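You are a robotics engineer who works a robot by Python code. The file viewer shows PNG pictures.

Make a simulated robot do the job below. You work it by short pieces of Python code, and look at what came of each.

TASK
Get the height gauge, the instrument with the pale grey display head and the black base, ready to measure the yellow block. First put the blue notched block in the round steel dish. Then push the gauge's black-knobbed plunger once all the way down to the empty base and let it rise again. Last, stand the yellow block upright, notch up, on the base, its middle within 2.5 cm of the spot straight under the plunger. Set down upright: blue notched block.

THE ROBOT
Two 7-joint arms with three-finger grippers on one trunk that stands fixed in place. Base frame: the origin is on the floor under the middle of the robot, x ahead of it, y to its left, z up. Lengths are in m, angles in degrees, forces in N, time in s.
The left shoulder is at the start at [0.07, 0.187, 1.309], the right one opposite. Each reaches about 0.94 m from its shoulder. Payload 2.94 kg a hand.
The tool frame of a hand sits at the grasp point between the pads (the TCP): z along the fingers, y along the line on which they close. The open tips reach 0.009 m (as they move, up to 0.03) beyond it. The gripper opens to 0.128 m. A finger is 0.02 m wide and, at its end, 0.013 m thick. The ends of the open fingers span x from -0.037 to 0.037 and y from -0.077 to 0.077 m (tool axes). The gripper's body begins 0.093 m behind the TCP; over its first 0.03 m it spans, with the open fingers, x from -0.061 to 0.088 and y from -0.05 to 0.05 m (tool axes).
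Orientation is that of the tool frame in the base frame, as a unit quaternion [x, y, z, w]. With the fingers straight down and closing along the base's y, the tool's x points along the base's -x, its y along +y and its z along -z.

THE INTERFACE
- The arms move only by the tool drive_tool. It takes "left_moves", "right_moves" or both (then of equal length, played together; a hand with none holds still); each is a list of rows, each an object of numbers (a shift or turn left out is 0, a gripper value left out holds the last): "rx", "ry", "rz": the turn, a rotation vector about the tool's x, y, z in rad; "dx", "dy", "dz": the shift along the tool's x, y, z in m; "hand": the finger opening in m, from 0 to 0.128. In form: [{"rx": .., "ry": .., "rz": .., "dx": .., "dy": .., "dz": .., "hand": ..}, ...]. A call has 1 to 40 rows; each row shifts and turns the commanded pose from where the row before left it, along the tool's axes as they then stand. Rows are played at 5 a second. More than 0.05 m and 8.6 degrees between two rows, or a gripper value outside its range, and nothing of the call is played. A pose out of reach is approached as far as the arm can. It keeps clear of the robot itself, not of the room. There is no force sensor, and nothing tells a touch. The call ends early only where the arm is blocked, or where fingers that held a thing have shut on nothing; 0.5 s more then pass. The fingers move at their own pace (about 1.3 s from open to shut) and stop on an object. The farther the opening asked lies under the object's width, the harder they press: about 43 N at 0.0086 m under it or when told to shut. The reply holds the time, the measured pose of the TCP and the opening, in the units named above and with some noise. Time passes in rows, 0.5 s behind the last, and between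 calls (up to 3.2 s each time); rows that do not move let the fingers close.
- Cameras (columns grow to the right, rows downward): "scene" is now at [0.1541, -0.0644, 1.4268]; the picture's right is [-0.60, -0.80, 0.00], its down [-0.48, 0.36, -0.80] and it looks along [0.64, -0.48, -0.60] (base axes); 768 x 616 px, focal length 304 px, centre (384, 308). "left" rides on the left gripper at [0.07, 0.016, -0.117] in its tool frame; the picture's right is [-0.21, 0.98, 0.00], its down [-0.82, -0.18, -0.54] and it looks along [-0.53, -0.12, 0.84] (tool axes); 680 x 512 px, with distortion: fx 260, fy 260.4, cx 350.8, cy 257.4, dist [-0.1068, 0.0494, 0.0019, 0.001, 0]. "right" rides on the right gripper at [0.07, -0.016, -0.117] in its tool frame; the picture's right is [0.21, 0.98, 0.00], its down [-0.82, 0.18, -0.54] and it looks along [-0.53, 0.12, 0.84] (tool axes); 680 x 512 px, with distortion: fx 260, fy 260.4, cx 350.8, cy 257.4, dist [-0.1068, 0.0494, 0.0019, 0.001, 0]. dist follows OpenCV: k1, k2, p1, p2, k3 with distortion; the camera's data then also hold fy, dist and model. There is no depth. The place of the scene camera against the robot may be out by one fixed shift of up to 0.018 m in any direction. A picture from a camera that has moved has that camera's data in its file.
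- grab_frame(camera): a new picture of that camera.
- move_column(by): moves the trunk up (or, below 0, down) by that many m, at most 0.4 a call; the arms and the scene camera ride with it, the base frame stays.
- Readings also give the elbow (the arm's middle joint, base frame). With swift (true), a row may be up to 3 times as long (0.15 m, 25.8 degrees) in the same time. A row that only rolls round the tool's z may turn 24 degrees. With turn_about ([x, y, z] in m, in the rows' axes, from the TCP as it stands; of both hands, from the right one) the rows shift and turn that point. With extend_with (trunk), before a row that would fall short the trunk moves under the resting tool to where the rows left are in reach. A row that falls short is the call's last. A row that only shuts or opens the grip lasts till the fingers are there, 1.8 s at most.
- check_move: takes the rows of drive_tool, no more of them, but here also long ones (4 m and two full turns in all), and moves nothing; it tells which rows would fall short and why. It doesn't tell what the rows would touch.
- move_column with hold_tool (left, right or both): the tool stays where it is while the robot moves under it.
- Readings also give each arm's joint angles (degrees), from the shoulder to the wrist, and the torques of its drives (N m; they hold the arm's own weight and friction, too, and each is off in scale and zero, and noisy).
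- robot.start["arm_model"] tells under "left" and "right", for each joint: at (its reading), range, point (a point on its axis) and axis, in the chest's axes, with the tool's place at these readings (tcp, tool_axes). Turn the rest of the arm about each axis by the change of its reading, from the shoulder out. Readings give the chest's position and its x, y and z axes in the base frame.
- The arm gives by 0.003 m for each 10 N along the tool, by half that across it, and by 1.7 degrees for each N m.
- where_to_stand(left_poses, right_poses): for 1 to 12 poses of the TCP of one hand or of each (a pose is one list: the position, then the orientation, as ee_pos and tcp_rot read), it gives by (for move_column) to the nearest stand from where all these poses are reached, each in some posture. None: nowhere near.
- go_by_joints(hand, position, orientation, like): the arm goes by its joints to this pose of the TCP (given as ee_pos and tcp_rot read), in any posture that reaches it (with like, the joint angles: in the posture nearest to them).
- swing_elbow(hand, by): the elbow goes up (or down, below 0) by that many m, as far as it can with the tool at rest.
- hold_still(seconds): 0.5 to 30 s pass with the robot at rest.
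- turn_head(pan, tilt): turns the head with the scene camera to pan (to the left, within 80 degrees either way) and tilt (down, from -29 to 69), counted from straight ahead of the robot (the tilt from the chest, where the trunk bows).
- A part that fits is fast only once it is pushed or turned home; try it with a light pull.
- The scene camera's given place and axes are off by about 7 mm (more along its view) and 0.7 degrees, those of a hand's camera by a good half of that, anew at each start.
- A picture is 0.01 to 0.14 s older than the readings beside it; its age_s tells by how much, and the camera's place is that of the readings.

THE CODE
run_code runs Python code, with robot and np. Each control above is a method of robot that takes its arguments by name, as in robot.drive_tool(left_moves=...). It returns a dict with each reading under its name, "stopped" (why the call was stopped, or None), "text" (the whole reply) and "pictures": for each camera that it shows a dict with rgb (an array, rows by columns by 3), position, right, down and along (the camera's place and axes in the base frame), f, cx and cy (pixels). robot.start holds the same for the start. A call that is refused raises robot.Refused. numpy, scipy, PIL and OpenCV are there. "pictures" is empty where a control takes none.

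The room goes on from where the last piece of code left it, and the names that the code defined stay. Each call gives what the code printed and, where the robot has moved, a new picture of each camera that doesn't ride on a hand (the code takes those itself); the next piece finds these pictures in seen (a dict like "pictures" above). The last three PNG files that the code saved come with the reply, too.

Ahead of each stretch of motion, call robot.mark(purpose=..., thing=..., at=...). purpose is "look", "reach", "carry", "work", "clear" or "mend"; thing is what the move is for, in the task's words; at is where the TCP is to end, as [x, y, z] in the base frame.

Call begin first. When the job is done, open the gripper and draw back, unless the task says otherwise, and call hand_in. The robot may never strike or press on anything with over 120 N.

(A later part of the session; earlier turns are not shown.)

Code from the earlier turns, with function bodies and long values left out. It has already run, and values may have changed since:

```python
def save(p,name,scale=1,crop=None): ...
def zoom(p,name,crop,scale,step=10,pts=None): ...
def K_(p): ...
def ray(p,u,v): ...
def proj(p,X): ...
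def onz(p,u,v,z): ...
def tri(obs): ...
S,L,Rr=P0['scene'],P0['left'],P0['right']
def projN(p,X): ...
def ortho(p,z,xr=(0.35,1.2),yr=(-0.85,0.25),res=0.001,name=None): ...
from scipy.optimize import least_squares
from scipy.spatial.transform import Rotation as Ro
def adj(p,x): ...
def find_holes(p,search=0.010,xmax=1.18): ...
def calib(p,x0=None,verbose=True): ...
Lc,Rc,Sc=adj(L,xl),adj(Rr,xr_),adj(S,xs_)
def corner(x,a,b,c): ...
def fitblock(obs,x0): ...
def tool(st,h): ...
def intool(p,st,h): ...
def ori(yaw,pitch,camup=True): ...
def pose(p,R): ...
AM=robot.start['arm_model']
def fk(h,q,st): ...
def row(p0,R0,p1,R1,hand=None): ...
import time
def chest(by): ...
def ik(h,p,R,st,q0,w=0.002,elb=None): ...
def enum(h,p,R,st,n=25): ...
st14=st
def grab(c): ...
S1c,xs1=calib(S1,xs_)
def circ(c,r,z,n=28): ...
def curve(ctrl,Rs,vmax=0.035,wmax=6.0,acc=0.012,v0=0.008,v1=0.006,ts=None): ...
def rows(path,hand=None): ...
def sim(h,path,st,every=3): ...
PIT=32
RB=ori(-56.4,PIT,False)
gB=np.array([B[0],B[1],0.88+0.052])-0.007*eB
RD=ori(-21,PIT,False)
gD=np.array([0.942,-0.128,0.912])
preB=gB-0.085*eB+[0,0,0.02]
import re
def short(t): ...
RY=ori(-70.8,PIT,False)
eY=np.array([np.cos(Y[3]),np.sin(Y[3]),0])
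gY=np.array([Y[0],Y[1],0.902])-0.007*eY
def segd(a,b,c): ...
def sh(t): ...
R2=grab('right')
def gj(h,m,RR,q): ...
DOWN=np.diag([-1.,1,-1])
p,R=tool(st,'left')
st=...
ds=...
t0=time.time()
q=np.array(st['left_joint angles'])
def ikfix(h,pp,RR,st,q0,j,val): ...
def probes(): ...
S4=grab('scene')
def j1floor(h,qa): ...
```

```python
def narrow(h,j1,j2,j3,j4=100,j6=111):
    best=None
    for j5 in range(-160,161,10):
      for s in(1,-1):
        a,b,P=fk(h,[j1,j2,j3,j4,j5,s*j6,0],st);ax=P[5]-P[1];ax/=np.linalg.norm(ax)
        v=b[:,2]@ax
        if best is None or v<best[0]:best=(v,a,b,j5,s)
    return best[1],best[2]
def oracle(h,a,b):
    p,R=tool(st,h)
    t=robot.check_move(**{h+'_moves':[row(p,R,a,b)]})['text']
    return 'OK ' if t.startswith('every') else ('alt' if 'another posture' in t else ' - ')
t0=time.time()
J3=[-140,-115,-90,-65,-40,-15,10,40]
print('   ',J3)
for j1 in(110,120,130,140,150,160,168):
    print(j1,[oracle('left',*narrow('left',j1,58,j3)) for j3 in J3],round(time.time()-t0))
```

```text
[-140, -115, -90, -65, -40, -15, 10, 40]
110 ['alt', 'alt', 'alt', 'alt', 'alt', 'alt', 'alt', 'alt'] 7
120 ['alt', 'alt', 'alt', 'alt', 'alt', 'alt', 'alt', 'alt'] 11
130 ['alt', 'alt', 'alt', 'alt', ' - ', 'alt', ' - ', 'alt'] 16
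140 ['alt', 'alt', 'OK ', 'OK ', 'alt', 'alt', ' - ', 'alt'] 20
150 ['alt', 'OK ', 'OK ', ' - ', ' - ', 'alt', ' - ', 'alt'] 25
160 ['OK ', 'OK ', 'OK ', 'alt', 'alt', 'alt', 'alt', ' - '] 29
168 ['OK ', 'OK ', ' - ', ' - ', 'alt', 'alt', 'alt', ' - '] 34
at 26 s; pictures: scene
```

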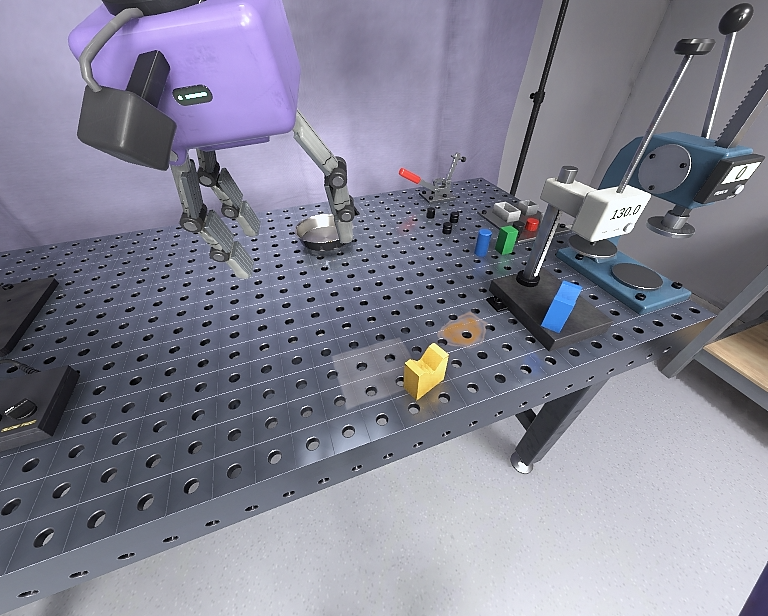

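```python
def narrow(h,j1,j2,j3,j4=50,j6=113.5):
    best=None
    for j5 in range(-30,31,3):
      for s in(1,-1):
        a,b,P=fk(h,[j1,j2,j3,j4,j5,s*j6,-60 if h=='left' else 60],st);ax=P[5]-P[1];ax/=np.linalg.norm(ax)
        v=b[:,2]@ax
        if best is None or v<best[0]:best=(v,a,b,j5,s)
    return best[1],best[2]
t0=time.time()
J3=[-140,-115,-90,-65,-40,-15,10,40,80]
print('   ',J3)
for j1 in(110,120,130,140,150,160,168):
    print(j1,[oracle('left',*narrow('left',j1,58,j3)) for j3 in J3],round(time.time()-t0))
```

```text
[-140, -115, -90, -65, -40, -15, 10, 40, 80]
110 ['alt', 'alt', 'alt', 'alt', 'alt', 'alt', 'alt', 'alt', 'alt'] 7
120 ['alt', 'alt', 'alt', 'alt', 'alt', 'alt', 'alt', 'alt', 'alt'] 11
130 ['alt', 'alt', 'alt', 'alt', ' - ', ' - ', ' - ', ' - ', 'alt'] 15
140 [' - ', ' - ', ' - ', ' - ', ' - ', ' - ', ' - ', ' - ', ' - '] 19
150 [' - ', ' - ', 'OK ', 'alt', 'alt', ' - ', ' - ', ' - ', 'alt'] 22
160 ['OK ', 'OK ', 'OK ', 'OK ', 'alt', 'alt', 'alt', 'alt', ' - '] 25
168 ['OK ', 'OK ', 'OK ', 'OK ', 'OK ', 'alt', 'alt', 'alt', 'alt'] 28
at 29 s; pictures: scene
```

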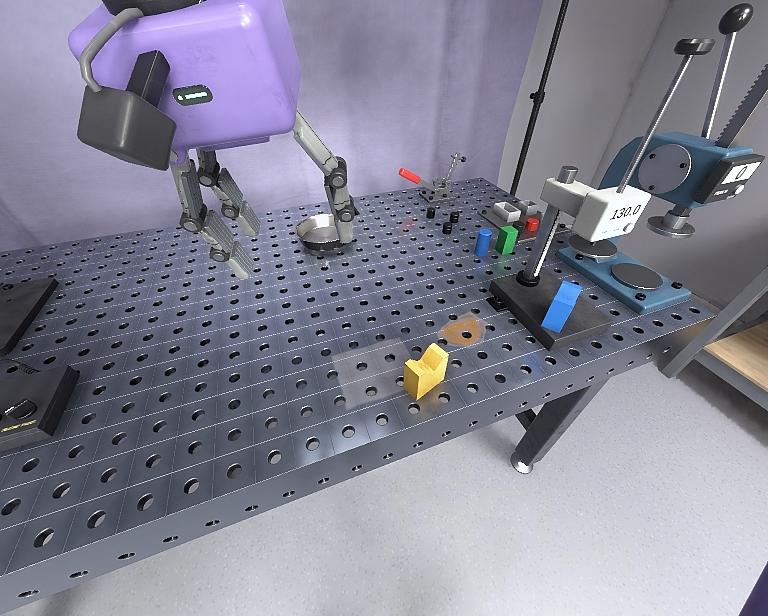

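```python
t0=time.time()
J2=[0,15,30,45,60,75,90,105,120,135]
for h in('left','right'):
  print(h,J2)
  for j1 in(120,127,135,145,153,160,166):
    print(j1,[oracle(h,*narrow(h,j1,j2,-5)) for j2 in J2],round(time.time()-t0))
# does another trunk height admit the band?
for h in('left','right'):
  for j1 in(135,145,152):
    a,b=narrow(h,j1,45,-5);pp,RR=tool(st,h)
    print(h,j1,robot.check_move(**{h+'_moves':[row(pp,RR,a,b)]})['text'])
```

```text
left [0, 15, 30, 45, 60, 75, 90, 105, 120, 135]
120 ['alt', 'alt', 'alt', 'alt', 'alt', 'alt', 'alt', 'OK ', 'OK ', 'alt'] 5
127 [' - ', ' - ', ' - ', ' - ', ' - ', ' - ', ' - ', 'OK ', 'OK ', 'alt'] 9
135 [' - ', ' - ', ' - ', ' - ', ' - ', ' - ', ' - ', 'OK ', 'OK ', 'alt'] 14
145 [' - ', ' - ', ' - ', ' - ', ' - ', ' - ', ' - ', 'OK ', 'alt', 'alt'] 19
153 [' - ', ' - ', ' - ', ' - ', ' - ', ' - ', 'alt', 'OK ', 'alt', 'alt'] 24
160 [' - ', ' - ', 'alt', 'alt', 'alt', 'alt', 'alt', 'OK ', 'alt', 'alt'] 29
166 [' - ', ' - ', 'alt', 'alt', 'alt', 'alt', 'alt', 'alt', 'alt', 'alt'] 35
right [0, 15, 30, 45, 60, 75, 90, 105, 120, 135]
120 [' - ', ' - ', ' - ', 'alt', ' - ', ' - ', ' - ', 'alt', 'alt', 'alt'] 39
127 [' - ', ' - ', ' - ', ' - ', ' - ', ' - ', ' - ', 'alt', 'alt', 'alt'] 44
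135 [' - ', ' - ', ' - ', ' - ', ' - ', ' - ', ' - ', 'alt', 'alt', 'alt'] 48
145 [' - ', ' - ', ' - ', ' - ', ' - ', ' - ', ' - ', 'alt', 'alt', 'alt'] 51
153 [' - ', ' - ', ' - ', ' - ', ' - ', ' - ', 'alt', 'alt', 'alt', 'alt'] 55
160 [' - ', ' - ', ' - ', ' - ', ' - ', 'alt', 'alt', 'alt', 'alt', 'alt'] 59
166 [' - ', ' - ', 'alt', 'alt', 'alt', 'alt', 'alt', 'alt', 'alt', 'alt'] 63
left 135 left hand would fall short: row 1 (row 1: joint 1, 6 at its end (1 is at the shoulder); short by 0.244 m and 45.0 degrees; the last pose is in reach with the trunk moved by 0.05 m; with extend_with the robot looks for a place from which the rows are in reach)
left 145 left hand would fall short: row 1 (row 1: joint 1, 6 at its end (1 is at the shoulder); short by 0.264 m and 41.0 degrees; the last pose is in reach with the trunk moved by 0.1 m; with extend_with the robot looks for a place from which the rows are in reach)
left 152 left hand would fall short: row 1 (row 1: joint 1, 6 at its end (1 is at the shoulder); short by 0.279 m and 38.0 degrees; the last pose is in reach with the trunk moved by 0.1 m; with extend_with the robot looks for a place from which the rows are in reach)
right 135 right hand would fall short: row 1 (row 1: the arm would meet the robot's body; short by 0.335 m and 107.0 degrees; the last pose is in reach with the trunk moved by 0.1 m; with extend_with the robot looks for a place from which the rows are in reach)
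right 145 right hand would fall short: row 1 (row 1: the arm would meet the robot's body; short by 0.382 m and 101.0 degrees; the last pose is in reach with the trunk moved by 0.1 m; with extend_with the robot looks for a place from which the rows are in reach)
right 152 right hand would fall short: row 1 (row 1: the arm would meet the robot's body; short by 0.417 m and 97.0 degrees; the last pose is in reach with the trunk moved by 0.15 m; with extend_with the robot looks for a place from which the rows are in reach)
at 34 s; pictures: scene
```

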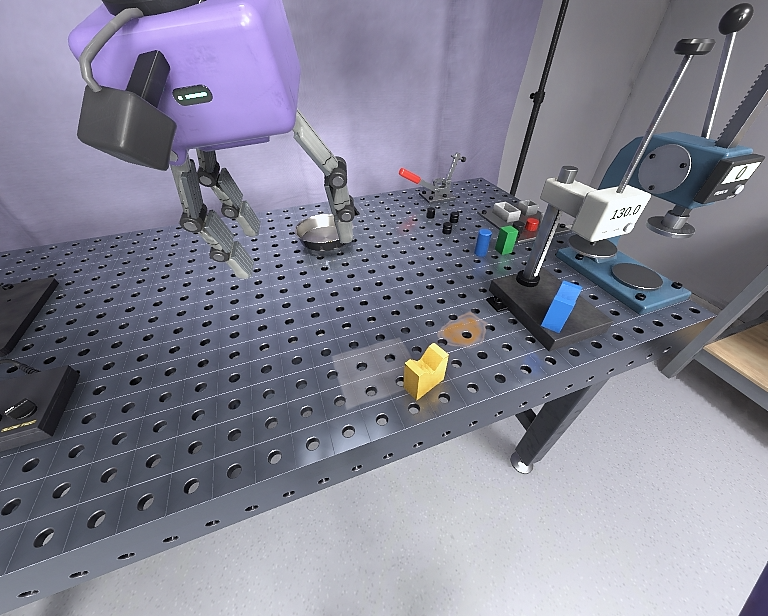

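```python
def chest2(by,bow,x):
    a=np.radians(bow)
    return {'chest position':[x,0,1.1563+by*1.016],'chest axes':[[np.cos(a),0,-np.sin(a)],[0,1,0],[np.sin(a),0,np.cos(a)]]}
for by,bow,x in[(0,31.3,0.0637),(0.05,27,0.051),(0.1,22.2,0.036),(0.15,16.5,0.02),(-0.1,39,0.085),(-0.2,46,0.10)]:
    c=chest2(by,bow,x);o=[]
    for js in([85,95,105,115],[125,135,145,155]):
        ps=[]
        for j1 in js:
            for j2 in(40,65):
                a,b,P=fk('left',[j1,j2,-60,32,0,20,0],c);ps.append(pose(a,b))
        o.append(robot.where_to_stand(left_poses=ps)['by'])
    print(by,o)
s0=robot.start
print(robot.where_to_stand(left_poses=[list(s0['left_ee_pos'])+list(s0['left_tcp_rot'])],right_poses=[list(s0['right_ee_pos'])+list(s0['right_tcp_rot'])])['text'])
```

```text
0 [None, None]
0.05 [None, None]
0.1 [None, None]
0.15 [None, None]
-0.1 [None, None]
-0.2 [-0.3, None]
by: None
at 36 s; pictures: scene
```

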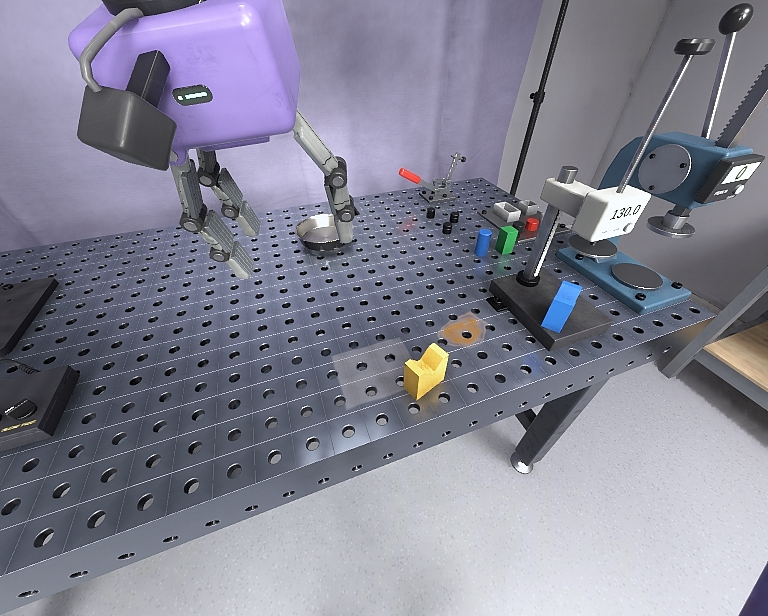

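```python
p,R=tool(st,'left')
full=curve([p,[0.5,-0.11,1.03],[0.43,-0.29,0.98],preB],[R,RB,RB],ts=[0,0.88,1],vmax=0.02,wmax=3,v0=0.02)
for i,(a,b) in enumerate(full):print(i,np.round(a,3),end='; ')
seg=rows(full[:4])
c=robot.check_move(left_moves=seg)['text'];print(c)
if c.startswith('every'):
    st=robot.drive_tool(left_moves=seg);print(st['text'])
```

```text
0 [ 0.498 -0.039  1.13 ]; 1 [ 0.498 -0.05   1.116]; 2 [ 0.497 -0.062  1.103]; 3 [ 0.495 -0.075  1.091]; 4 [ 0.493 -0.088  1.079]; 5 [ 0.49  -0.102  1.069]; 6 [ 0.487 -0.116  1.059]; 7 [ 0.483 -0.131  1.05 ]; 8 [ 0.479 -0.146  1.041]; 9 [ 0.475 -0.161  1.033]; 10 [ 0.471 -0.177  1.025]; 11 [ 0.467 -0.192  1.018]; 12 [ 0.463 -0.208  1.011]; 13 [ 0.458 -0.224  1.004]; 14 [ 0.454 -0.24   0.998]; 15 [ 0.45  -0.256  0.991]; 16 [ 0.446 -0.272  0.985]; 17 [ 0.442 -0.288  0.979]; 18 [ 0.438 -0.305  0.974]; 19 [ 0.435 -0.321  0.968]; 20 [ 0.432 -0.339  0.962]; 21 [ 0.43  -0.357  0.956]; 22 [ 0.43  -0.368  0.952]; every row is in reach
clock: 39.2
left_ee_pos: [0.4962, -0.0595, 1.1043]
left_tcp_rot: [0.164, 0.968, -0.089, 0.166]
left_grip_width: 0.0847
left_joint angles: [160.9, 59.2, -102.7, 120.4, -72.7, 59.7, -109.0]
left_joint torques: [19.93, 2.46, 8.83, -4.2, -0.47, -0.31, -0.13]
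left_elbow: [0.3675, 0.3187, 1.4013]
right_ee_pos: [0.4305, -0.4621, 1.3443]
right_tcp_rot: [0.001, 1.0, 0.002, 0.003]
right_grip_width: 0.0
right_joint angles: [166.7, 25.9, 84.9, 76.7, 47.1, 111.6, 99.3]
right_joint torques: [17.3, -6.15, -6.51, -7.16, 0.12, -0.11, -0.14]
right_elbow: [0.3591, -0.1664, 1.4402]
left joints allow a turn about the tool's z of: [0.0, -280.0]
trunk travel left (down, up): [-0.362, 0.185]
chest position: [0.0624, 0.0009, 1.1558]
chest axes: [[0.8541, -0.0001, -0.5201], [0.0, 1.0, -0.0003], [0.5201, 0.0002, 0.8541]]
head pan, tilt: [-19.8, 42.4]
stopped in row 3 (left hand): the arm was blocked (arm near the robot's body); the commanded pose is now the measured one
at 39 s; pictures: scene
```

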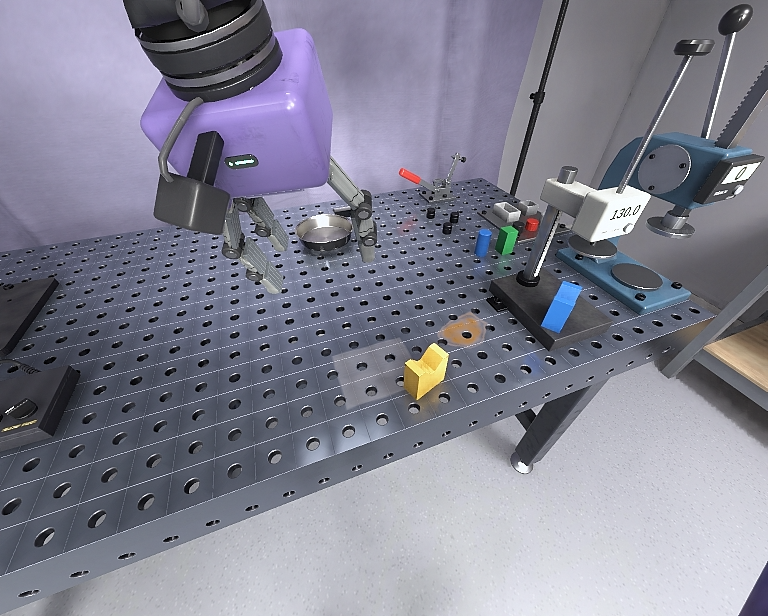

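```python
def oracle2(h,a,b):
    p,R=tool(st,h)
    t=robot.check_move(**{h+'_moves':[row(p,R,a,b)]})['text']
    m=re.search(r'trunk moved by (-?[\d.]+)',t)
    return 'OK' if t.startswith('every') else ('alt' if 'another posture' in t else (m.group(1) if m else '-'))
J1=[100,110,120,130,135,140,145,150,155,160,168]
print(J1)
for by,bow,x in[(0,31.3,0.0637),(0.05,27,0.051),(0.1,22.2,0.036),(0.15,16.5,0.02),(0.185,12,0.005)]:
    c=chest2(by,bow,x)
    print(by,[oracle2('left',*fk('left',[j1,55,-85,32,0,20,0],c)[:2]) for j1 in J1])
```

```text
[100, 110, 120, 130, 135, 140, 145, 150, 155, 160, 168]
0 ['alt', 'alt', 'alt', 'alt', '0.05', '0.05', '0.05', 'alt', 'alt', 'alt', 'alt']
0.05 ['alt', 'alt', 'alt', '0.05', '0.1', '0.1', '0.1', '0.05', '0.05', '0.15', '0.15']
0.1 ['alt', 'alt', '0.05', '0.1', '0.1', '0.15', '0.15', '0.1', '0.1', '0.1', '0.1']
0.15 ['alt', '0.05', '0.1', '0.15', '0.15', '-', '-', '-', '0.15', '0.15', '0.15']
0.185 ['alt', '0.1', '0.15', '-', '-', '-', '-', '-', '-', '-', '-']
at 42 s; pictures: scene
```

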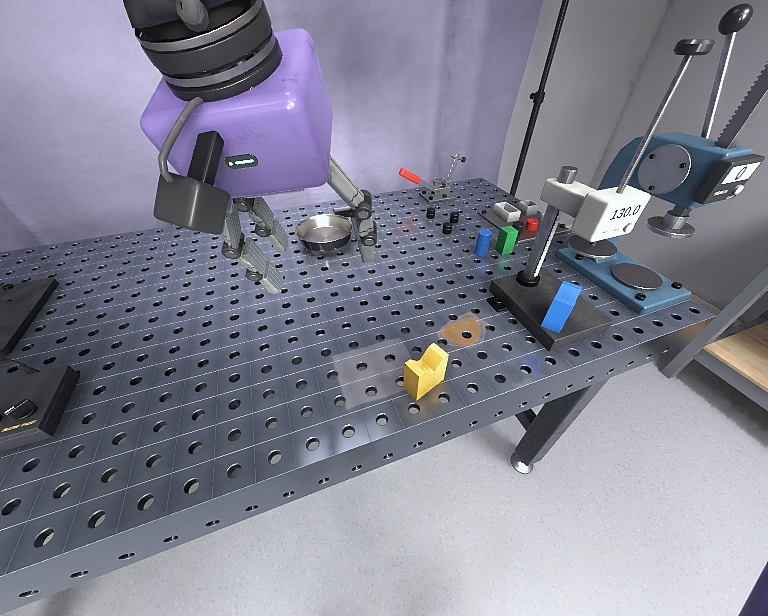

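```python
t0=time.time()
J1=list(range(112,130,2))
print(J1)
for h in('left','right'):
  for j2 in(20,45,70):
    print(h,j2,[oracle(h,*narrow(h,j1,j2,0,j4=50,j6=110)) for j1 in J1],round(time.time()-t0))
J1=list(range(148,168,2))
print(J1)
for h in('left','right'):
  for j2 in(35,60):
    print(h,j2,[oracle(h,*narrow(h,j1,j2,0,j4=50,j6=113.5)) for j1 in J1],round(time.time()-t0))
zoom(R2,'r.png',(440,0,680,220),4,10)
zoom(Rr,'l.png',(440,0,680,220),4,10)
```

```text
[112, 114, 116, 118, 120, 122, 124, 126, 128]
left 20 ['alt', 'alt', 'alt', 'alt', 'alt', 'alt', ' - ', ' - ', ' - '] 6
left 45 ['alt', 'alt', 'alt', 'alt', 'alt', 'alt', ' - ', ' - ', ' - '] 9
left 70 ['alt', 'alt', 'alt', 'alt', 'alt', 'alt', ' - ', ' - ', ' - '] 13
right 20 ['alt', 'alt', 'alt', 'alt', ' - ', ' - ', ' - ', ' - ', ' - '] 16
right 45 ['alt', 'alt', 'alt', 'alt', ' - ', ' - ', ' - ', ' - ', ' - '] 20
right 70 ['alt', 'alt', 'alt', 'alt', ' - ', ' - ', ' - ', ' - ', ' - '] 25
[148, 150, 152, 154, 156, 158, 160, 162, 164, 166]
left 35 [' - ', ' - ', ' - ', ' - ', ' - ', ' - ', 'alt', 'alt', 'alt', 'alt'] 28
left 60 [' - ', ' - ', ' - ', ' - ', ' - ', 'alt', 'alt', 'alt', 'alt', 'alt'] 33
right 35 [' - ', ' - ', ' - ', ' - ', ' - ', ' - ', ' - ', 'alt', 'alt', 'alt'] 37
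right 60 [' - ', ' - ', ' - ', ' - ', ' - ', ' - ', ' - ', 'alt', 'alt', 'alt'] 41
at 46 s; pictures: scene, r.png, l.png
```

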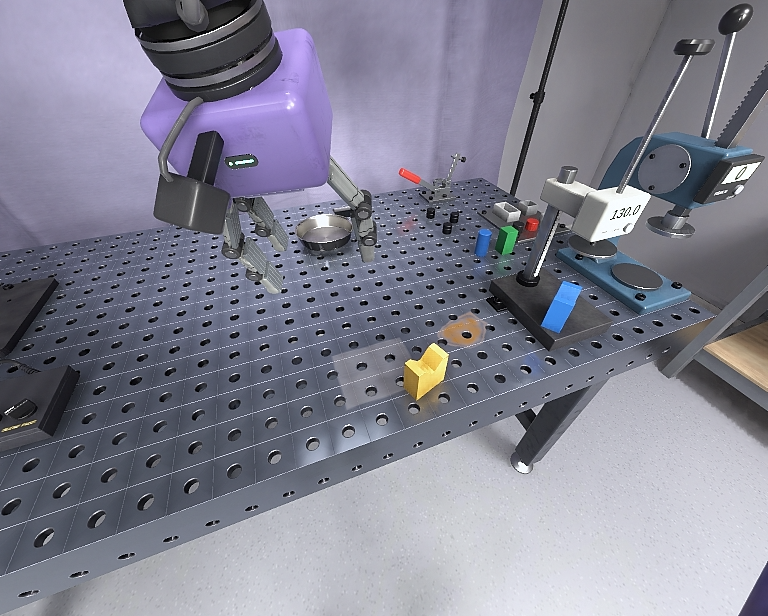

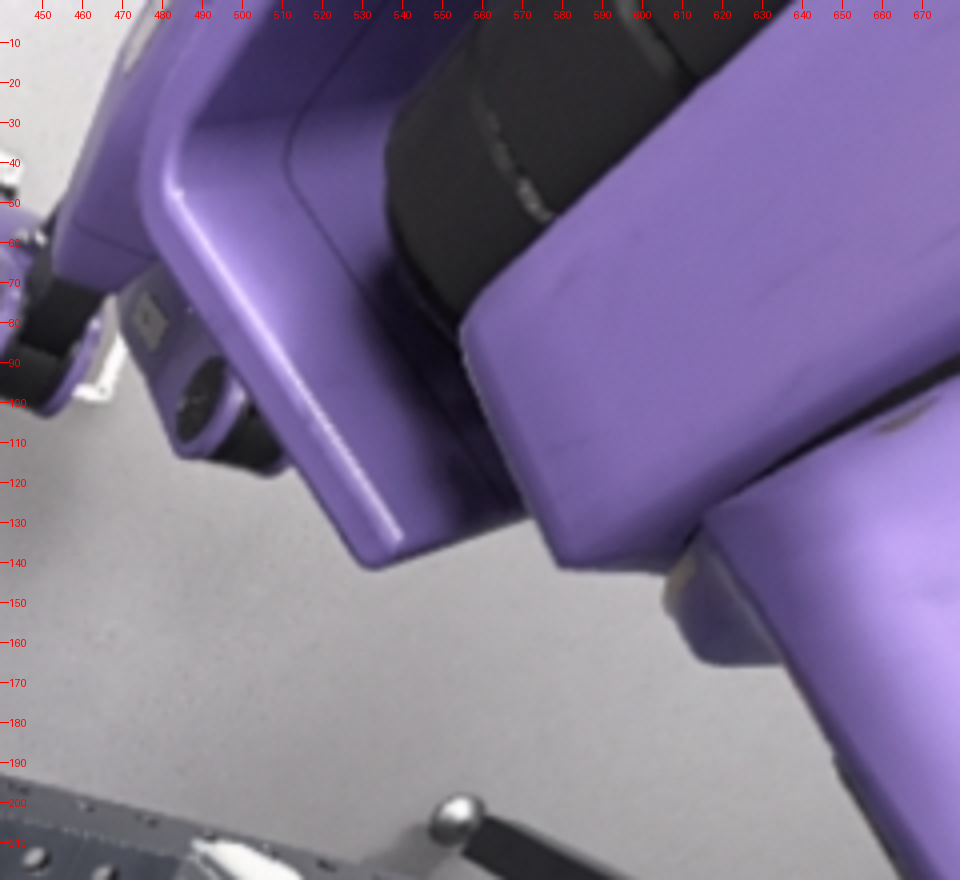

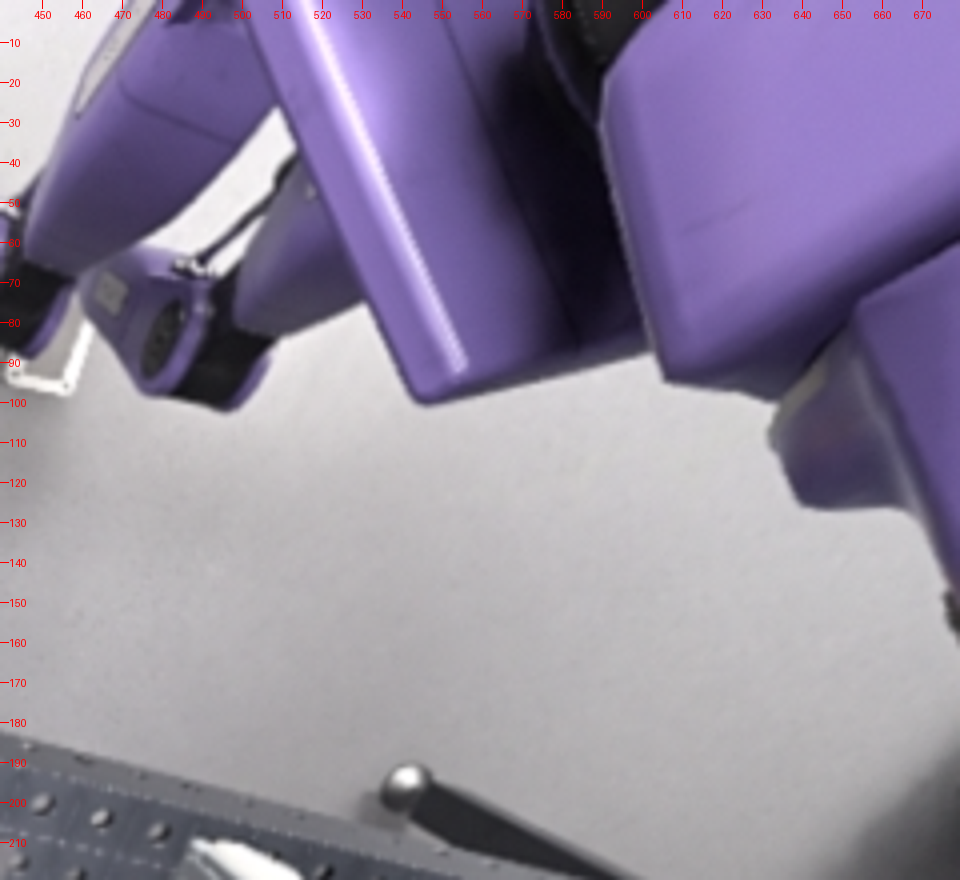

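```python
def chest3(by):   # by: from the present height
    h=0.203-by;bow=69.5*np.sqrt(h);x=0.0637+(bow-31.3)*0.0027
    c=chest2(by,bow,x);c['bow']=bow;return c
def ikc(h,p,R,st,q0,lo=163.3,hi=169.5,w=1e-4,j1=165):
    rg=np.array(AM[h]['range'])+[1,-1];rg[0]=[lo,hi];q0=np.clip(q0,rg[:,0]+.1,rg[:,1]-.1)
    def f(q):
        pp,RR,P=fk(h,q,st)
        return np.concatenate([(pp-p)*100,Ro.from_matrix(R.T@RR).as_rotvec()*30,w*(q-q0),[0.002*(q[0]-j1)]])
    s=least_squares(f,q0,bounds=(rg[:,0],rg[:,1]),max_nfev=80)
    return s.x,np.linalg.norm(s.fun[:6])
def headc(c): return np.array(c['chest position'])+np.array(c['chest axes']).T@[-0.035,0,0.177]+[0.015,0,0.02]
keysL=[('preB',preB,RB),('gB',gB,RB),('dish',gD,RD),('dish+',gD+[-.02,0,.05],RD),('gY',gY,RY),('Yup',gY+[0,0,.07]-0.03*eY,RY),('place',np.array([0.494,-0.464,0.932]),RB)]
for by in(0,-0.06,-0.12,-0.18,-0.24,-0.3):
    c=chest3(by);print('by',by,'bow',round(c['bow']),'head',np.round(headc(c),2))
    for n,pp,RR in keysL:
        best=min([ikc('left',pp,RR,c,np.array(s,float)) for s in([165,30,-120,100,-130,40,-80],[165,30,-120,70,-60,20,-130])],key=lambda x:round(x[1],2))
        q,e=best;P=fk('left',q,c)[2];H=headc(c)
        print('  L',n,np.round(q),round(e,2),'elb',np.round(P[3],2),'dHead up/fore',round(segd(P[1],P[3],H),3),round(segd(P[3],P[5],H),3))
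    for n,pp,RR in [('preB',preB,RB),('gB',gB,RB),('dish',gD,ori(-5,PIT,False)),('top',np.array([0.501,-0.469,1.29]),DOWN),('bot',np.array([0.501,-0.469,1.145]),DOWN)]:
        q,e=min([ikc('right',pp,RR,c,np.array(s,float)) for s in([165,25,100,80,50,100,100],[165,25,140,100,130,40,100],[165,25,140,130,-130,40,-50])],key=lambda x:round(x[1],2));P=fk('right',q,c)[2]
        print('  R',n,np.round(q),round(e,2),'elb',np.round(P[3],2),'dHead',round(segd(P[1],P[3],H),3),round(segd(P[3],P[5],H),3))
P=fk('right',st14['right_joint angles'],st14)[2];print('ref right upper arm to head earlier',segd(P[1],P[3],headc(st14)))
```

```text
by 0 bow 31 head [0.14 0.   1.35]
  L preB [ 165.    3. -122.  110. -163.   43.  -33.] 0.0 elb [ 0.35 -0.02  1.36] dHead up/fore 0.138 0.205
  L gB [ 164.   -7. -128.   90. -163.   31.  -28.] 0.0 elb [ 0.32 -0.07  1.33] dHead up/fore 0.129 0.196
  L dish [ 163.   21. -146.   86. -119.   22.  -66.] 21.09 elb [0.39 0.09 1.39] dHead up/fore 0.186 0.268
  L dish+ [ 163.   22. -146.   84. -118.   20.  -69.] 16.43 elb [0.39 0.1  1.39] dHead up/fore 0.189 0.272
  L gY [ 163.   22. -146.  121.  -53.  -34. -171.] 6.69 elb [0.39 0.1  1.39] dHead up/fore 0.187 0.267
  L Yup [ 168.   36. -146.  128.  -61.  -29. -171.] 5.39 elb [0.37 0.18 1.43] dHead up/fore 0.209 0.285
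  L place [ 164.  -11. -131.   83. -163.   25.  -24.] 0.0 elb [ 0.31 -0.09  1.31] dHead up/fore 0.126 0.193
  R preB [163. -19. 146. 143. -40. -19. -63.] 7.57 elb [0.31 0.09 1.3 ] dHead 0.132 0.199
  R gB [163.   7. 145. 141. 163.  30.  74.] 7.61 elb [ 0.38 -0.04  1.37] dHead 0.167 0.242
  R dish [163. -13. 146.  96. 115.  30. 117.] 21.51 elb [0.33 0.06 1.32] dHead 0.135 0.203
  R top [165.  27.  98.  73.  48. 104. 110.] 0.0 elb [ 0.37 -0.17  1.43] dHead 0.206 0.3
  R bot [165.  25. 114.  93.  47.  80. 108.] 0.0 elb [ 0.38 -0.16  1.42] dHead 0.202 0.294
by -0.06 bow 36 head [0.17 0.   1.28]
  L preB [ 165.   14. -111.  114. -150.   45.  -55.] 0.0 elb [0.39 0.04 1.31] dHead up/fore 0.157 0.209
  L gB [ 165.    4. -116.   95. -148.   34.  -55.] 0.0 elb [ 0.37 -0.02  1.28] dHead up/fore 0.138 0.206
  L dish [ 163.   24. -146.   79. -117.   18.  -74.] 13.6 elb [0.42 0.11 1.31] dHead up/fore 0.193 0.279
  L dish+ [ 163.   25. -146.   76. -112.   16.  -80.] 9.07 elb [0.42 0.11 1.31] dHead up/fore 0.194 0.28
  L gY [ 169.   31. -146.  125.  -58.  -32. -171.] 5.51 elb [0.4  0.15 1.35] dHead up/fore 0.196 0.271
  L Yup [ 163.   57. -121.  140. -163.   23.  -75.] 2.14 elb [0.39 0.31 1.32] dHead up/fore 0.245 0.264
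  L place [ 165.    0. -118.   87. -144.   29.  -57.] 0.0 elb [ 0.36 -0.04  1.27] dHead up/fore 0.133 0.2
  R preB [168. -21. 146. 143. -32. -14. -69.] 6.62 elb [0.31 0.1  1.23] dHead 0.118 0.182
  R gB [163.  -2. 139. 143. 163.  31.  81.] 2.89 elb [0.39 0.   1.27] dHead 0.152 0.222
  R dish [163.  -7. 146.  89. 116.  26. 113.] 12.99 elb [0.37 0.04 1.26] dHead 0.144 0.212
  R top [169.  31.  88.  63.  51. 114. 109.] 0.17 elb [ 0.38 -0.19  1.37] dHead 0.208 0.303
  R bot [165.  23.  99.  88.  52.  94. 103.] 0.0 elb [ 0.4  -0.15  1.34] dHead 0.199 0.287
by -0.12 bow 39 head [0.19 0.   1.21]
  L preB [ 165.   21.  -99.  115. -137.   50.  -73.] 0.0 elb [0.42 0.08 1.24] dHead up/fore 0.172 0.199
  L gB [ 165.   11. -105.   97. -134.   39.  -76.] 0.0 elb [0.41 0.02 1.22] dHead up/fore 0.151 0.215
  L dish [ 163.   25. -146.   69. -105.   14.  -90.] 6.79 elb [0.44 0.12 1.22] dHead up/fore 0.196 0.283
  L dish+ [ 163.   24. -146.   64.  -86.   13. -110.] 2.62 elb [0.44 0.11 1.22] dHead up/fore 0.195 0.281
  L gY [ 163.   53. -118.  137. -163.   27.  -75.] 1.6 elb [0.43 0.28 1.24] dHead up/fore 0.24 0.255
  L Yup [ 165.   65. -111.  141. -143.   24.  -94.] 0.0 elb [0.4  0.35 1.24] dHead up/fore 0.25 0.23
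  L place [ 165.    8. -106.   89. -131.   35.  -80.] 0.0 elb [0.4  0.   1.22] dHead up/fore 0.144 0.212
  R preB [169. -22. 123. 143. 104.  28. 140.] 7.65 elb [0.32 0.1  1.17] dHead 0.108 0.166
  R gB [169.  -5. 130. 143. 150.  29.  90.] 2.8 elb [0.38 0.02 1.22] dHead 0.126 0.192
  R dish [163.  -2. 146.  80. 114.  22. 113.] 5.16 elb [0.41 0.01 1.19] dHead 0.154 0.224
  R top [169.  28.  75.  67.  57. 114. 103.] 5.77 elb [ 0.4  -0.18  1.29] dHead 0.2 0.291
  R bot [165.  25.  85.  81.  56. 107.  99.] 0.0 elb [ 0.43 -0.16  1.27] dHead 0.202 0.293
by -0.18 bow 43 head [0.21 0.   1.15]
  L preB [ 165.   25.  -88.  114. -126.   56.  -88.] 0.0 elb [0.44 0.1  1.17] dHead up/fore 0.18 0.183
  L gB [ 165.   16.  -94.   96. -125.   47.  -93.] 0.0 elb [0.43 0.05 1.16] dHead up/fore 0.159 0.213
  L dish [ 163.   24. -146.   55.  -65.   14. -132.] 1.1 elb [0.46 0.11 1.14] dHead up/fore 0.194 0.28
  L dish+ [ 164.   29. -134.   56.  -73.   23. -133.] 0.0 elb [0.46 0.13 1.15] dHead up/fore 0.201 0.29
  L gY [ 165.   60. -108.  139. -144.   28.  -93.] 0.0 elb [0.43 0.32 1.17] dHead up/fore 0.246 0.22
  L Yup [ 165.   70.  -95.  140. -111.   31. -120.] 0.0 elb [0.4  0.37 1.16] dHead up/fore 0.253 0.188
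  L place [ 165.   13.  -95.   89. -122.   43.  -96.] 0.0 elb [0.43 0.03 1.15] dHead up/fore 0.152 0.215
  R preB [169. -22.  98. 143.  88.  46. 140.] 7.0 elb [0.34 0.1  1.11] dHead 0.101 0.146
  R gB [169. -12. 110. 143. 117.  37. 117.] 2.66 elb [0.37 0.05 1.13] dHead 0.112 0.173
  R dish [165.   1. 143.  71. 100.  22. 128.] 0.0 elb [ 0.43 -0.01  1.12] dHead 0.156 0.226
  R top [169.  27.  64.  69.  61. 114.  98.] 11.23 elb [ 0.42 -0.17  1.22] dHead 0.197 0.284
  R bot [ 169.   28.   77.   75. -123. -114.  -81.] 1.34 elb [ 0.43 -0.17  1.21] dHead 0.201 0.291
by -0.24 bow 46 head [0.22 0.   1.08]
  L preB [ 165.   26.  -77.  111. -119.   64.  -99.] 0.0 elb [0.46 0.11 1.1 ] dHead up/fore 0.182 0.171
  L gB [ 165.   18.  -83.   94. -119.   55. -105.] 0.0 elb [0.45 0.05 1.08] dHead up/fore 0.162 0.206
  L dish [ 164.   30. -128.   51.  -74.   27. -139.] 0.0 elb [0.48 0.14 1.07] dHead up/fore 0.202 0.291
  L dish+ [ 165.   34. -115.   54.  -85.   36. -138.] 0.0 elb [0.48 0.16 1.09] dHead up/fore 0.208 0.302
  L gY [ 165.   64.  -93.  137. -116.   34. -116.] 0.0 elb [0.43 0.34 1.09] dHead up/fore 0.25 0.177
  L Yup [ 165.   71.  -80.  136.  -93.   40. -132.] 0.0 elb [0.41 0.38 1.09] dHead up/fore 0.253 0.165
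  L place [ 165.   14.  -84.   87. -117.   52. -109.] 0.0 elb [0.44 0.04 1.08] dHead up/fore 0.154 0.211
  R preB [163. -22.  72. 143.  80.  63. 137.] 4.48 elb [0.36 0.1  1.02] dHead 0.117 0.138
  R gB [163. -14.  86. 143. 102.  53. 125.] 1.21 elb [0.4  0.06 1.03] dHead 0.127 0.176
  R dish [165.  -5. 122.  71. 101.  36. 140.] 0.0 elb [0.43 0.02 1.04] dHead 0.143 0.211
  R top [169.  27.  54.  70.  65. 114.  94.] 16.59 elb [ 0.44 -0.17  1.14] dHead 0.196 0.283
  R bot [ 169.   26.   67.   76. -120. -114.  -86.] 6.79 elb [ 0.45 -0.16  1.13] dHead 0.196 0.283
by -0.3 bow 49 head [0.24 0.   1.01]
  L preB [ 165.   24.  -65.  106. -115.   74. -109.] 0.0 elb [0.47 0.09 1.02] dHead up/fore 0.176 0.168
  L gB [ 165.   17.  -71.   90. -116.   65. -115.] 0.0 elb [0.46 0.05 1.01] dHead up/fore 0.158 0.2
  L dish [ 165.   33. -108.   48.  -86.   40. -144.] 0.0 elb [0.49 0.16 1.01] dHead up/fore 0.205 0.297
  L dish+ [ 165.   35.  -97.   49.  -93.   49. -145.] 0.0 elb [0.49 0.17 1.02] dHead up/fore 0.207 0.3
  L gY [ 165.   65.  -78.  134.  -99.   43. -128.] 0.0 elb [0.44 0.35 1.02] dHead up/fore 0.25 0.154
  L Yup [ 165.   69.  -66.  129.  -83.   51. -138.] 0.0 elb [0.43 0.37 1.02] dHead up/fore 0.252 0.172
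  L place [ 165.   13.  -71.   83. -116.   63. -119.] 0.0 elb [0.46 0.03 1.  ] dHead up/fore 0.15 0.205
  R preB [163. -22.  58. 143.  76.  69. 134.] 0.9 elb [0.37 0.1  0.95] dHead 0.114 0.115
  R gB [165. -12.  73. 140.  93.  62. 127.] 0.0 elb [0.41 0.05 0.97] dHead 0.12 0.165
  R dish [165.  -6. 106.  69. 103.  48. 148.] 0.0 elb [0.44 0.02 0.97] dHead 0.139 0.206
  R top [169.  28.  44.  70.  68. 114.  91.] 21.92 elb [ 0.46 -0.17  1.06] dHead 0.197 0.284
  R bot [169.  26.  58.  77.  63. 114.  91.] 12.12 elb [ 0.46 -0.16  1.06] dHead 0.195 0.281
ref right upper arm to head earlier 0.16349208265419093
at 46 s; pictures: none, as the robot has not moved
```

```python
def rep(h,n,pp,RR,c,seeds=([165,30,-100,100,-120,40,-100],[165,30,-120,70,-60,20,-130],[165,20,-50,70,-120,60,-100]),j1=165):
    q,e=min([ikc(h,np.array(pp),RR,c,np.array(s,float),j1=j1) for s in seeds],key=lambda x:round(x[1],1))
    P=fk(h,q,c)[2];H=headc(c)
    print('  ',n,np.round(q),round(e,2),'elb',np.round(P[3],2),'dHead',round(segd(P[1],P[3],H),3),round(segd(P[3],P[5],H),3));return q
TIP=np.array([0.036,0.005,0.027])
KN=np.array([0.5013,-0.4747,1.251])
for by in(-0.17,-0.2,-0.23,-0.26):
    c=chest3(by);print(by)
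    for pit in(28,32,38):
        rep('left','gB p%d'%pit,gB,ori(-56.4,pit,False),c)
        for yw in(-21,0,-40): rep('left','dish p%d y%d'%(pit,yw),gD,ori(yw,pit,False),c)
    rep('left','place',[0.497,-0.462,0.932],ori(-71,30,False),c)
    for yw,pit in((-70,10),(-70,20),(-90,10),(-90,20)):
        RR=ori(yw,pit,False)
        rep('left','top y%d p%d'%(yw,pit),KN+[0,0,.02]-RR@TIP,RR,c,j1=168);rep('left','bot',KN-[0,0,.133]-RR@TIP,RR,c)
print('shelf foot',onz(Rc,198/1.5,180/1.5,0),onz(S1c,568,354,0))
```

```text
3.   24. -146.   58.  -73.   13. -123.] 1.94 elb [0.46 0.11 1.15] dHead 0.195 0.281
   dish p32 y0 [ 163.   17. -146.   53.  -84.   32.  -97.] 2.46 elb [0.45 0.07 1.14] dHead 0.18 0.258
   dish p32 y-40 [ 163.   30. -144.   64.  -40.    4. -171.] 4.98 elb [0.46 0.15 1.16] dHead 0.207 0.299
   gB p38 [ 165.   15.  -94.   92. -114.   46. -102.] 0.0 elb [0.43 0.04 1.17] dHead 0.157 0.215
   dish p38 y-21 [ 163.   23. -146.   54.  -49.   19. -147.] 2.43 elb [0.46 0.11 1.15] dHead 0.193 0.278
   dish p38 y0 [ 163.   17. -146.   50.  -70.   34. -111.] 3.0 elb [0.45 0.07 1.14] dHead 0.18 0.258
   dish p38 y-40 [ 163.   30. -141.   61.  -41.   12. -171.] 5.65 elb [0.46 0.14 1.16] dHead 0.206 0.298
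   place [ 165.   17. -102.   90. -124.   23. -102.] 0.0 elb [0.43 0.05 1.17] dHead 0.163 0.23
   top y-70 p10 [ 168.   20.  -63.   68. -101.   42. -143.] 0.0 elb [0.41 0.07 1.21] dHead 0.156 0.223
   bot [ 165.   25.  -81.   90. -130.   30. -105.] 0.0 elb [0.44 0.1  1.19] dHead 0.179 0.229
   top y-70 p20 [ 168.   11.  -49.   53.  -98.   58. -159.] 0.0 elb [0.39 0.02 1.2 ] dHead 0.131 0.197
   bot [ 165.   22.  -76.   81. -104.   38. -132.] 0.0 elb [0.43 0.08 1.19] dHead 0.17 0.23
   top y-90 p10 [ 163.   21.  -60.   66.  -76.   35. -171.] 3.15 elb [0.44 0.08 1.18] dHead 0.172 0.244
   bot [ 169.   27.  -97.   80. -163.   -9.  -69.] 0.51 elb [0.43 0.11 1.21] dHead 0.177 0.248
   top y-90 p20 [ 163.   15.  -50.   59.  -83.   52. -171.] 4.64 elb [0.42 0.05 1.18] dHead 0.157 0.227
   bot [ 163.   24.  -79.   77.  -69.   27. -171.] 2.41 elb [0.44 0.1  1.18] dHead 0.181 0.25
-0.2
   gB p28 [ 165.   17.  -92.   98. -130.   49.  -90.] 0.0 elb [0.44 0.05 1.13] dHead 0.162 0.21
   dish p28 y-21 [ 164.   25. -143.   55.  -81.   13. -119.] 0.0 elb [0.47 0.11 1.12] dHead 0.196 0.282
   dish p28 y0 [ 163.   15. -146.   47.  -85.   34.  -99.] 0.11 elb [0.46 0.06 1.1 ] dHead 0.177 0.254
   dish p28 y-40 [ 163.   34. -137.   62.  -46.    5. -171.] 3.44 elb [0.47 0.17 1.12] dHead 0.213 0.31
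   gB p32 [ 165.   17.  -90.   96. -123.   49.  -97.] 0.0 elb [0.44 0.05 1.13] dHead 0.161 0.211
   dish p32 y-21 [ 163.   24. -143.   51.  -59.   18. -141.] 0.0 elb [0.47 0.11 1.11] dHead 0.195 0.281
   dish p32 y0 [ 163.   15. -146.   44.  -74.   35. -109.] 0.46 elb [0.46 0.06 1.1 ] dHead 0.177 0.254
   dish p32 y-40 [ 163.   33. -136.   60.  -46.   11. -171.] 3.87 elb [0.47 0.16 1.12] dHead 0.212 0.309
   gB p38 [ 165.   16.  -88.   92. -111.   51. -107.] 0.0 elb [0.44 0.04 1.13] dHead 0.159 0.213
   dish p38 y-21 [ 163.   22. -146.   45.  -37.   25. -160.] 0.41 elb [0.47 0.1  1.11] dHead 0.191 0.274
   dish p38 y0 [ 163.   15. -146.   41.  -61.   39. -121.] 1.26 elb [0.46 0.06 1.1 ] dHead 0.177 0.254
   dish p38 y-40 [ 163.   33. -133.   58.  -47.   19. -171.] 4.67 elb [0.47 0.16 1.12] dHead 0.21 0.306
   place [ 165.   18.  -96.   89. -115.   27. -113.] 0.0 elb [0.44 0.06 1.13] dHead 0.167 0.23
   top y-70 p10 [ 168.   15.  -52.   62. -105.   49. -149.] 0.0 elb [0.41 0.04 1.17] dHead 0.144 0.211
   bot [ 165.   24.  -75.   87. -123.   34. -116.] 0.0 elb [0.45 0.09 1.15] dHead 0.177 0.227
   top y-70 p20 [ 169.    2.  -28.   44. -114.   68. -166.] 0.0 elb [ 0.38 -0.02  1.15] dHead 0.106 0.171
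   bot [ 165.   20.  -69.   77. -103.   44. -138.] 0.0 elb [0.44 0.07 1.15] dHead 0.165 0.226
   top y-90 p10 [ 163.   17.  -50.   62.  -84.   43. -171.] 3.39 elb [0.44 0.06 1.14] dHead 0.163 0.234
   bot [ 163.   27.  -79.   80.  -70.   17. -171.] 1.34 elb [0.46 0.11 1.14] dHead 0.188 0.254
   top y-90 p20 [ 165.   12.  -42.   56.  -90.   57. -171.] 5.24 elb [0.42 0.03 1.15] dHead 0.146 0.214
   bot [ 163.   23.  -71.   74.  -73.   34. -171.] 2.36 elb [0.45 0.09 1.14] dHead 0.177 0.246
-0.23
   gB p28 [ 165.   18.  -86.   97. -127.   53.  -97.] 0.0 elb [0.45 0.06 1.1 ] dHead 0.164 0.206
   dish p28 y-21 [ 164.   30. -132.   56.  -87.   21. -124.] 0.0 elb [0.48 0.14 1.09] dHead 0.203 0.293
   dish p28 y0 [ 164.   19. -135.   47.  -92.   40. -103.] 0.0 elb [0.47 0.07 1.07] dHead 0.18 0.259
   dish p28 y-40 [ 163.   37. -129.   60.  -52.   12. -171.] 2.6 elb [0.48 0.18 1.09] dHead 0.218 0.319
   gB p32 [ 165.   18.  -84.   95. -120.   54. -103.] 0.0 elb [0.45 0.05 1.1 ] dHead 0.162 0.208
   dish p32 y-21 [ 164.   29. -131.   51.  -71.   25. -139.] 0.0 elb [0.48 0.13 1.09] dHead 0.2 0.289
   dish p32 y0 [ 164.   18. -137.   41.  -79.   41. -114.] 0.0 elb [0.47 0.07 1.07] dHead 0.178 0.256
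   dish p32 y-40 [ 163.   36. -127.   58.  -53.   17. -171.] 3.11 elb [0.48 0.18 1.09] dHead 0.216 0.316
   gB p38 [ 165.   16.  -82.   90. -110.   56. -112.] 0.0 elb [0.45 0.05 1.1 ] dHead 0.159 0.21
   dish p38 y-21 [ 163.   25. -134.   42.  -51.   32. -157.] 0.0 elb [0.48 0.11 1.08] dHead 0.195 0.28
   dish p38 y0 [ 163.   13. -146.   31.  -54.   44. -130.] 0.14 elb [0.46 0.05 1.06] dHead 0.174 0.249
   dish p38 y-40 [ 163.   35. -125.   55.  -54.   26. -171.] 4.0 elb [0.48 0.17 1.09] dHead 0.214 0.312
   place [ 165.   20.  -90.   88. -110.   32. -121.] 0.0 elb [0.45 0.07 1.1 ] dHead 0.168 0.228
   top y-70 p10 [ 169.    8.  -37.   55. -113.   58. -157.] 0.0 elb [0.41 0.01 1.12] dHead 0.124 0.19
   bot [ 165.   23.  -69.   84. -118.   39. -124.] 0.0 elb [0.45 0.09 1.11] dHead 0.172 0.224
   top y-70 p20 [ 169.   -5.   -6.   44. -135.   76. -171.] 1.61 elb [ 0.37 -0.05  1.11] dHead 0.091 0.158
   bot [ 165.   17.  -61.   73. -104.   51. -143.] 0.0 elb [0.44 0.05 1.11] dHead 0.158 0.221
   top y-90 p10 [ 165.   14.  -42.   58.  -90.   49. -171.] 3.96 elb [0.43 0.04 1.11] dHead 0.151 0.22
   bot [ 163.   26.  -72.   77.  -74.   24. -171.] 1.3 elb [0.46 0.11 1.1 ] dHead 0.184 0.251
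   top y-90 p20 [ 169.   12.  -40.   52.  -90.   58. -171.] 6.02 elb [0.41 0.03 1.13] dHead 0.132 0.199
   bot [ 163.   21.  -63.   70.  -77.   41. -171.] 2.41 elb [0.45 0.08 1.1 ] dHead 0.171 0.24
-0.26
   gB p28 [ 165.   18.  -80.   96. -124.   57. -103.] 0.0 elb [0.46 0.06 1.06] dHead 0.164 0.203
   dish p28 y-21 [ 165.   33. -121.   55.  -91.   28. -129.] 0.0 elb [0.48 0.16 1.06] dHead 0.207 0.301
   dish p28 y0 [ 165.   23. -123.   46.  -99.   46. -108.] 0.0 elb [0.48 0.09 1.04] dHead 0.185 0.265
   dish p28 y-40 [ 163.   39. -120.   57.  -59.   18. -171.] 2.07 elb [0.49 0.2  1.05] dHead 0.221 0.324
   gB p32 [ 165.   18.  -79.   93. -118.   58. -109.] 0.0 elb [0.46 0.05 1.06] dHead 0.162 0.204
   dish p32 y-21 [ 164.   32. -121.   50.  -79.   32. -140.] 0.0 elb [0.48 0.15 1.05] dHead 0.204 0.295
   dish p32 y0 [ 164.   21. -125.   40.  -89.   48. -117.] 0.0 elb [0.47 0.08 1.04] dHead 0.181 0.26
   dish p32 y-40 [ 163.   38. -118.   55.  -59.   24. -171.] 2.63 elb [0.49 0.19 1.05] dHead 0.219 0.321
   gB p38 [ 165.   16.  -76.   88. -109.   62. -117.] 0.0 elb [0.45 0.05 1.06] dHead 0.157 0.207
   dish p38 y-21 [ 164.   27. -123.   40.  -62.   39. -155.] 0.0 elb [0.48 0.12 1.05] dHead 0.196 0.282
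   dish p38 y0 [ 164.   15. -132.   27.  -66.   51. -132.] 0.0 elb [0.47 0.05 1.02] dHead 0.174 0.249
   dish p38 y-40 [ 163.   37. -116.   52.  -60.   32. -171.] 3.59 elb [0.49 0.18 1.05] dHead 0.216 0.315
   place [ 165.   20.  -84.   87. -106.   38. -128.] 0.0 elb [0.46 0.07 1.06] dHead 0.169 0.226
   top y-70 p10 [ 169.   -7.   -2.   48. -141.   71. -171.] 0.34 elb [ 0.37 -0.05  1.07] dHead 0.09 0.156
   bot [ 165.   20.  -61.   80. -116.   45. -132.] 0.0 elb [0.46 0.07 1.07] dHead 0.166 0.221
   top y-70 p20 [ 169.   -6.   -2.   48. -139.   77. -171.] 3.98 elb [ 0.38 -0.05  1.07] dHead 0.091 0.157
   bot [ 165.   13.  -51.   68. -107.   58. -148.] 0.0 elb [0.44 0.03 1.07] dHead 0.147 0.212
   top y-90 p10 [ 169.   13.  -41.   55.  -90.   50. -171.] 4.7 elb [0.43 0.04 1.09] dHead 0.137 0.204
   bot [ 163.   23.  -64.   74.  -78.   31. -171.] 1.34 elb [0.47 0.09 1.06] dHead 0.179 0.246
   top y-90 p20 [ 169.    9.  -31.   51.  -99.   63. -171.] 7.07 elb [0.41 0.01 1.09] dHead 0.124 0.19
   bot [ 163.   17.  -54.   66.  -84.   49. -171.] 2.61 elb [0.46 0.06 1.06] dHead 0.163 0.232
shelf foot [ 0.5853 -1.6069 -0.    ] [ 0.5681 -1.6302  0.    ]
at 46 s; pictures: none, as the robot has not moved
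```

```python
c=chest3(-0.22)
def roll(R,deg): return R@Ro.from_rotvec([0,0,np.radians(deg)]).as_matrix()
sd=([165,100,-40,80,0,90,0],[165,100,-40,80,-60,90,-60],[165,120,-50,90,60,-90,0])
for yw in(-20,10,40):
  for pit in(15,30):
    RR=ori(yw,pit,False)
    for n,dz in(('top',.02),('mid',-.06),('bot',-.133)):
        rep('right','%s y%d p%d'%(n,yw,pit),KN+[0,0,dz]-RR@TIP,RR,c,sd,j1=167)
qR=np.array(st['right_joint angles']);qL=np.array(st['left_joint angles'])
def jpath(h,qa,qb,n,st):
    return [fk(h,np.array(qa)+(np.array(qb)-np.array(qa))*t,st)[:2] for t in np.linspace(0,1,n+1)]
qP=np.array([166,95,85,70,47,100,99.])
rr=rows(jpath('right',qR,qP,8,st))
for j2 in(25,18,14,10,6,2):
    ll=rows(jpath('left',qL,[165,50,-95,100,-100,50,-100],3,st))+rows(jpath('left',[165,50,-95,100,-100,50,-100],[165,j2,-86,95,-120,52,-100],10,st))
    print(j2,sh(robot.check_move(right_moves=rr+[{}]*len(ll),left_moves=[{}]*len(rr)+ll)['text']),segd(*fk('left',[165,j2,-86,95,-120,52,-100],st)[2][[1,3]],headc(st)))
for qq in([165,26,-80,112,-121,60,-95],[165,50,-80,130,-110,55,-110],[165,40,-75,124,-115,60,-110],[165,64,-95,138,-116,34,-116],[165,71,-80,136,-93,40,-132]):
    ll=rows(jpath('left',qL,qq,10,st))
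    print(qq,sh(robot.check_move(right_moves=rr+[{}]*len(ll),left_moves=[{}]*len(rr)+ll)['text']),segd(*fk('left',qq,st)[2][[3,5]],headc(st)))
```

```text
top y-20 p15 [ 167.  104.  -39.  101. -117.  110. -153.] 0.0 elb [ 0.25 -0.52  1.06] dHead 0.254 0.469
   mid y-20 p15 [ 167.  120.  -51.  116. -108.   97. -144.] 0.0 elb [ 0.17 -0.54  1.01] dHead 0.254 0.442
   bot y-20 p15 [ 167.  132.  -61.  127. -107.   87. -139.] 0.0 elb [ 0.11 -0.55  0.97] dHead 0.254 0.416
   top y-20 p30 [ 169.  100.  -43.   92. -115.  114. -156.] 3.84 elb [ 0.26 -0.51  1.07] dHead 0.254 0.487
   mid y-20 p30 [ 169.  108.  -50.  102. -107.  114. -148.] 0.08 elb [ 0.23 -0.53  1.05] dHead 0.254 0.475
   bot y-20 p30 [ 167.  120.  -57.  115. -101.  103. -142.] 0.0 elb [ 0.17 -0.55  1.  ] dHead 0.254 0.452
   top y10 p15 [167. 110. -39.  85.  92. -97.   6.] 0.0 elb [ 0.21 -0.53  1.04] dHead 0.254 0.53
   mid y10 p15 [167. 127. -55. 100. 103. -81.   6.] 0.0 elb [ 0.13 -0.55  0.98] dHead 0.254 0.537
   bot y10 p15 [167. 139. -65. 111. 107. -70.   3.] 0.0 elb [ 0.07 -0.54  0.94] dHead 0.254 0.53
   top y10 p30 [ 169.   98.  -35.   75.   82. -114.    3.] 1.73 elb [ 0.27 -0.5   1.08] dHead 0.254 0.507
   mid y10 p30 [ 167.  113.  -48.   88.   97. -103.    6.] 0.0 elb [ 0.2  -0.54  1.03] dHead 0.254 0.531
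   bot y10 p30 [167. 126. -60. 101. 103. -90.   6.] 0.0 elb [ 0.14 -0.55  0.98] dHead 0.254 0.533
   top y40 p15 [ 167.  102.  -35.   57.  109. -107.  -20.] 0.0 elb [ 0.25 -0.51  1.07] dHead 0.254 0.516
   mid y40 p15 [167. 120. -60.  74. 130. -91. -25.] 0.0 elb [ 0.17 -0.55  1.  ] dHead 0.254 0.556
   bot y40 p15 [167. 131. -72.  86. 137. -82. -32.] 0.0 elb [ 0.12 -0.55  0.96] dHead 0.254 0.575
   top y40 p30 [ 169.   98.  -37.   58.  103. -114.  -18.] 3.64 elb [ 0.27 -0.5   1.08] dHead 0.254 0.505
   mid y40 p30 [ 167.  107.  -48.   65.  114. -110.  -21.] 0.0 elb [ 0.23 -0.53  1.05] dHead 0.254 0.529
   bot y40 p30 [167. 121. -65.  79. 126. -98. -25.] 0.0 elb [ 0.17 -0.55  1.  ] dHead 0.254 0.558
25 ('18', "the arm would meet the robot's body", '0.022 m and 3.0 degrees') 0.1770827401714216
18 ('16', "the arm would meet the robot's body", '0.009 m and 1.0 degrees') 0.1595593238964801
14 ('16', "the arm would meet the robot's body", '0.027 m and 3.0 degrees') 0.14966559152187336
10 ('15', "the arm would meet the robot's body", '0.006 m and 1.0 degrees') 0.1401511094026283
6 ('15', "the arm would meet the robot's body", '0.021 m and 2.0 degrees') 0.1313025028471141
2 ('15', "the arm would meet the robot's body", '0.036 m and 4.0 degrees') 0.12345229252221006
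[165, 26, -80, 112, -121, 60, -95] ('16', "the arm would meet the robot's body", '0.029 m and 4.0 degrees') 0.17047443338997184
[165, 50, -80, 130, -110, 55, -110] every row is in reach 0.13731881530408901
[165, 40, -75, 124, -115, 60, -110] every row is in reach 0.13680210357388597
[165, 64, -95, 138, -116, 34, -116] every row is in reach 0.17704515903853407
[165, 71, -80, 136, -93, 40, -132] every row is in reach 0.1609133612946919
at 48 s; pictures: scene
```

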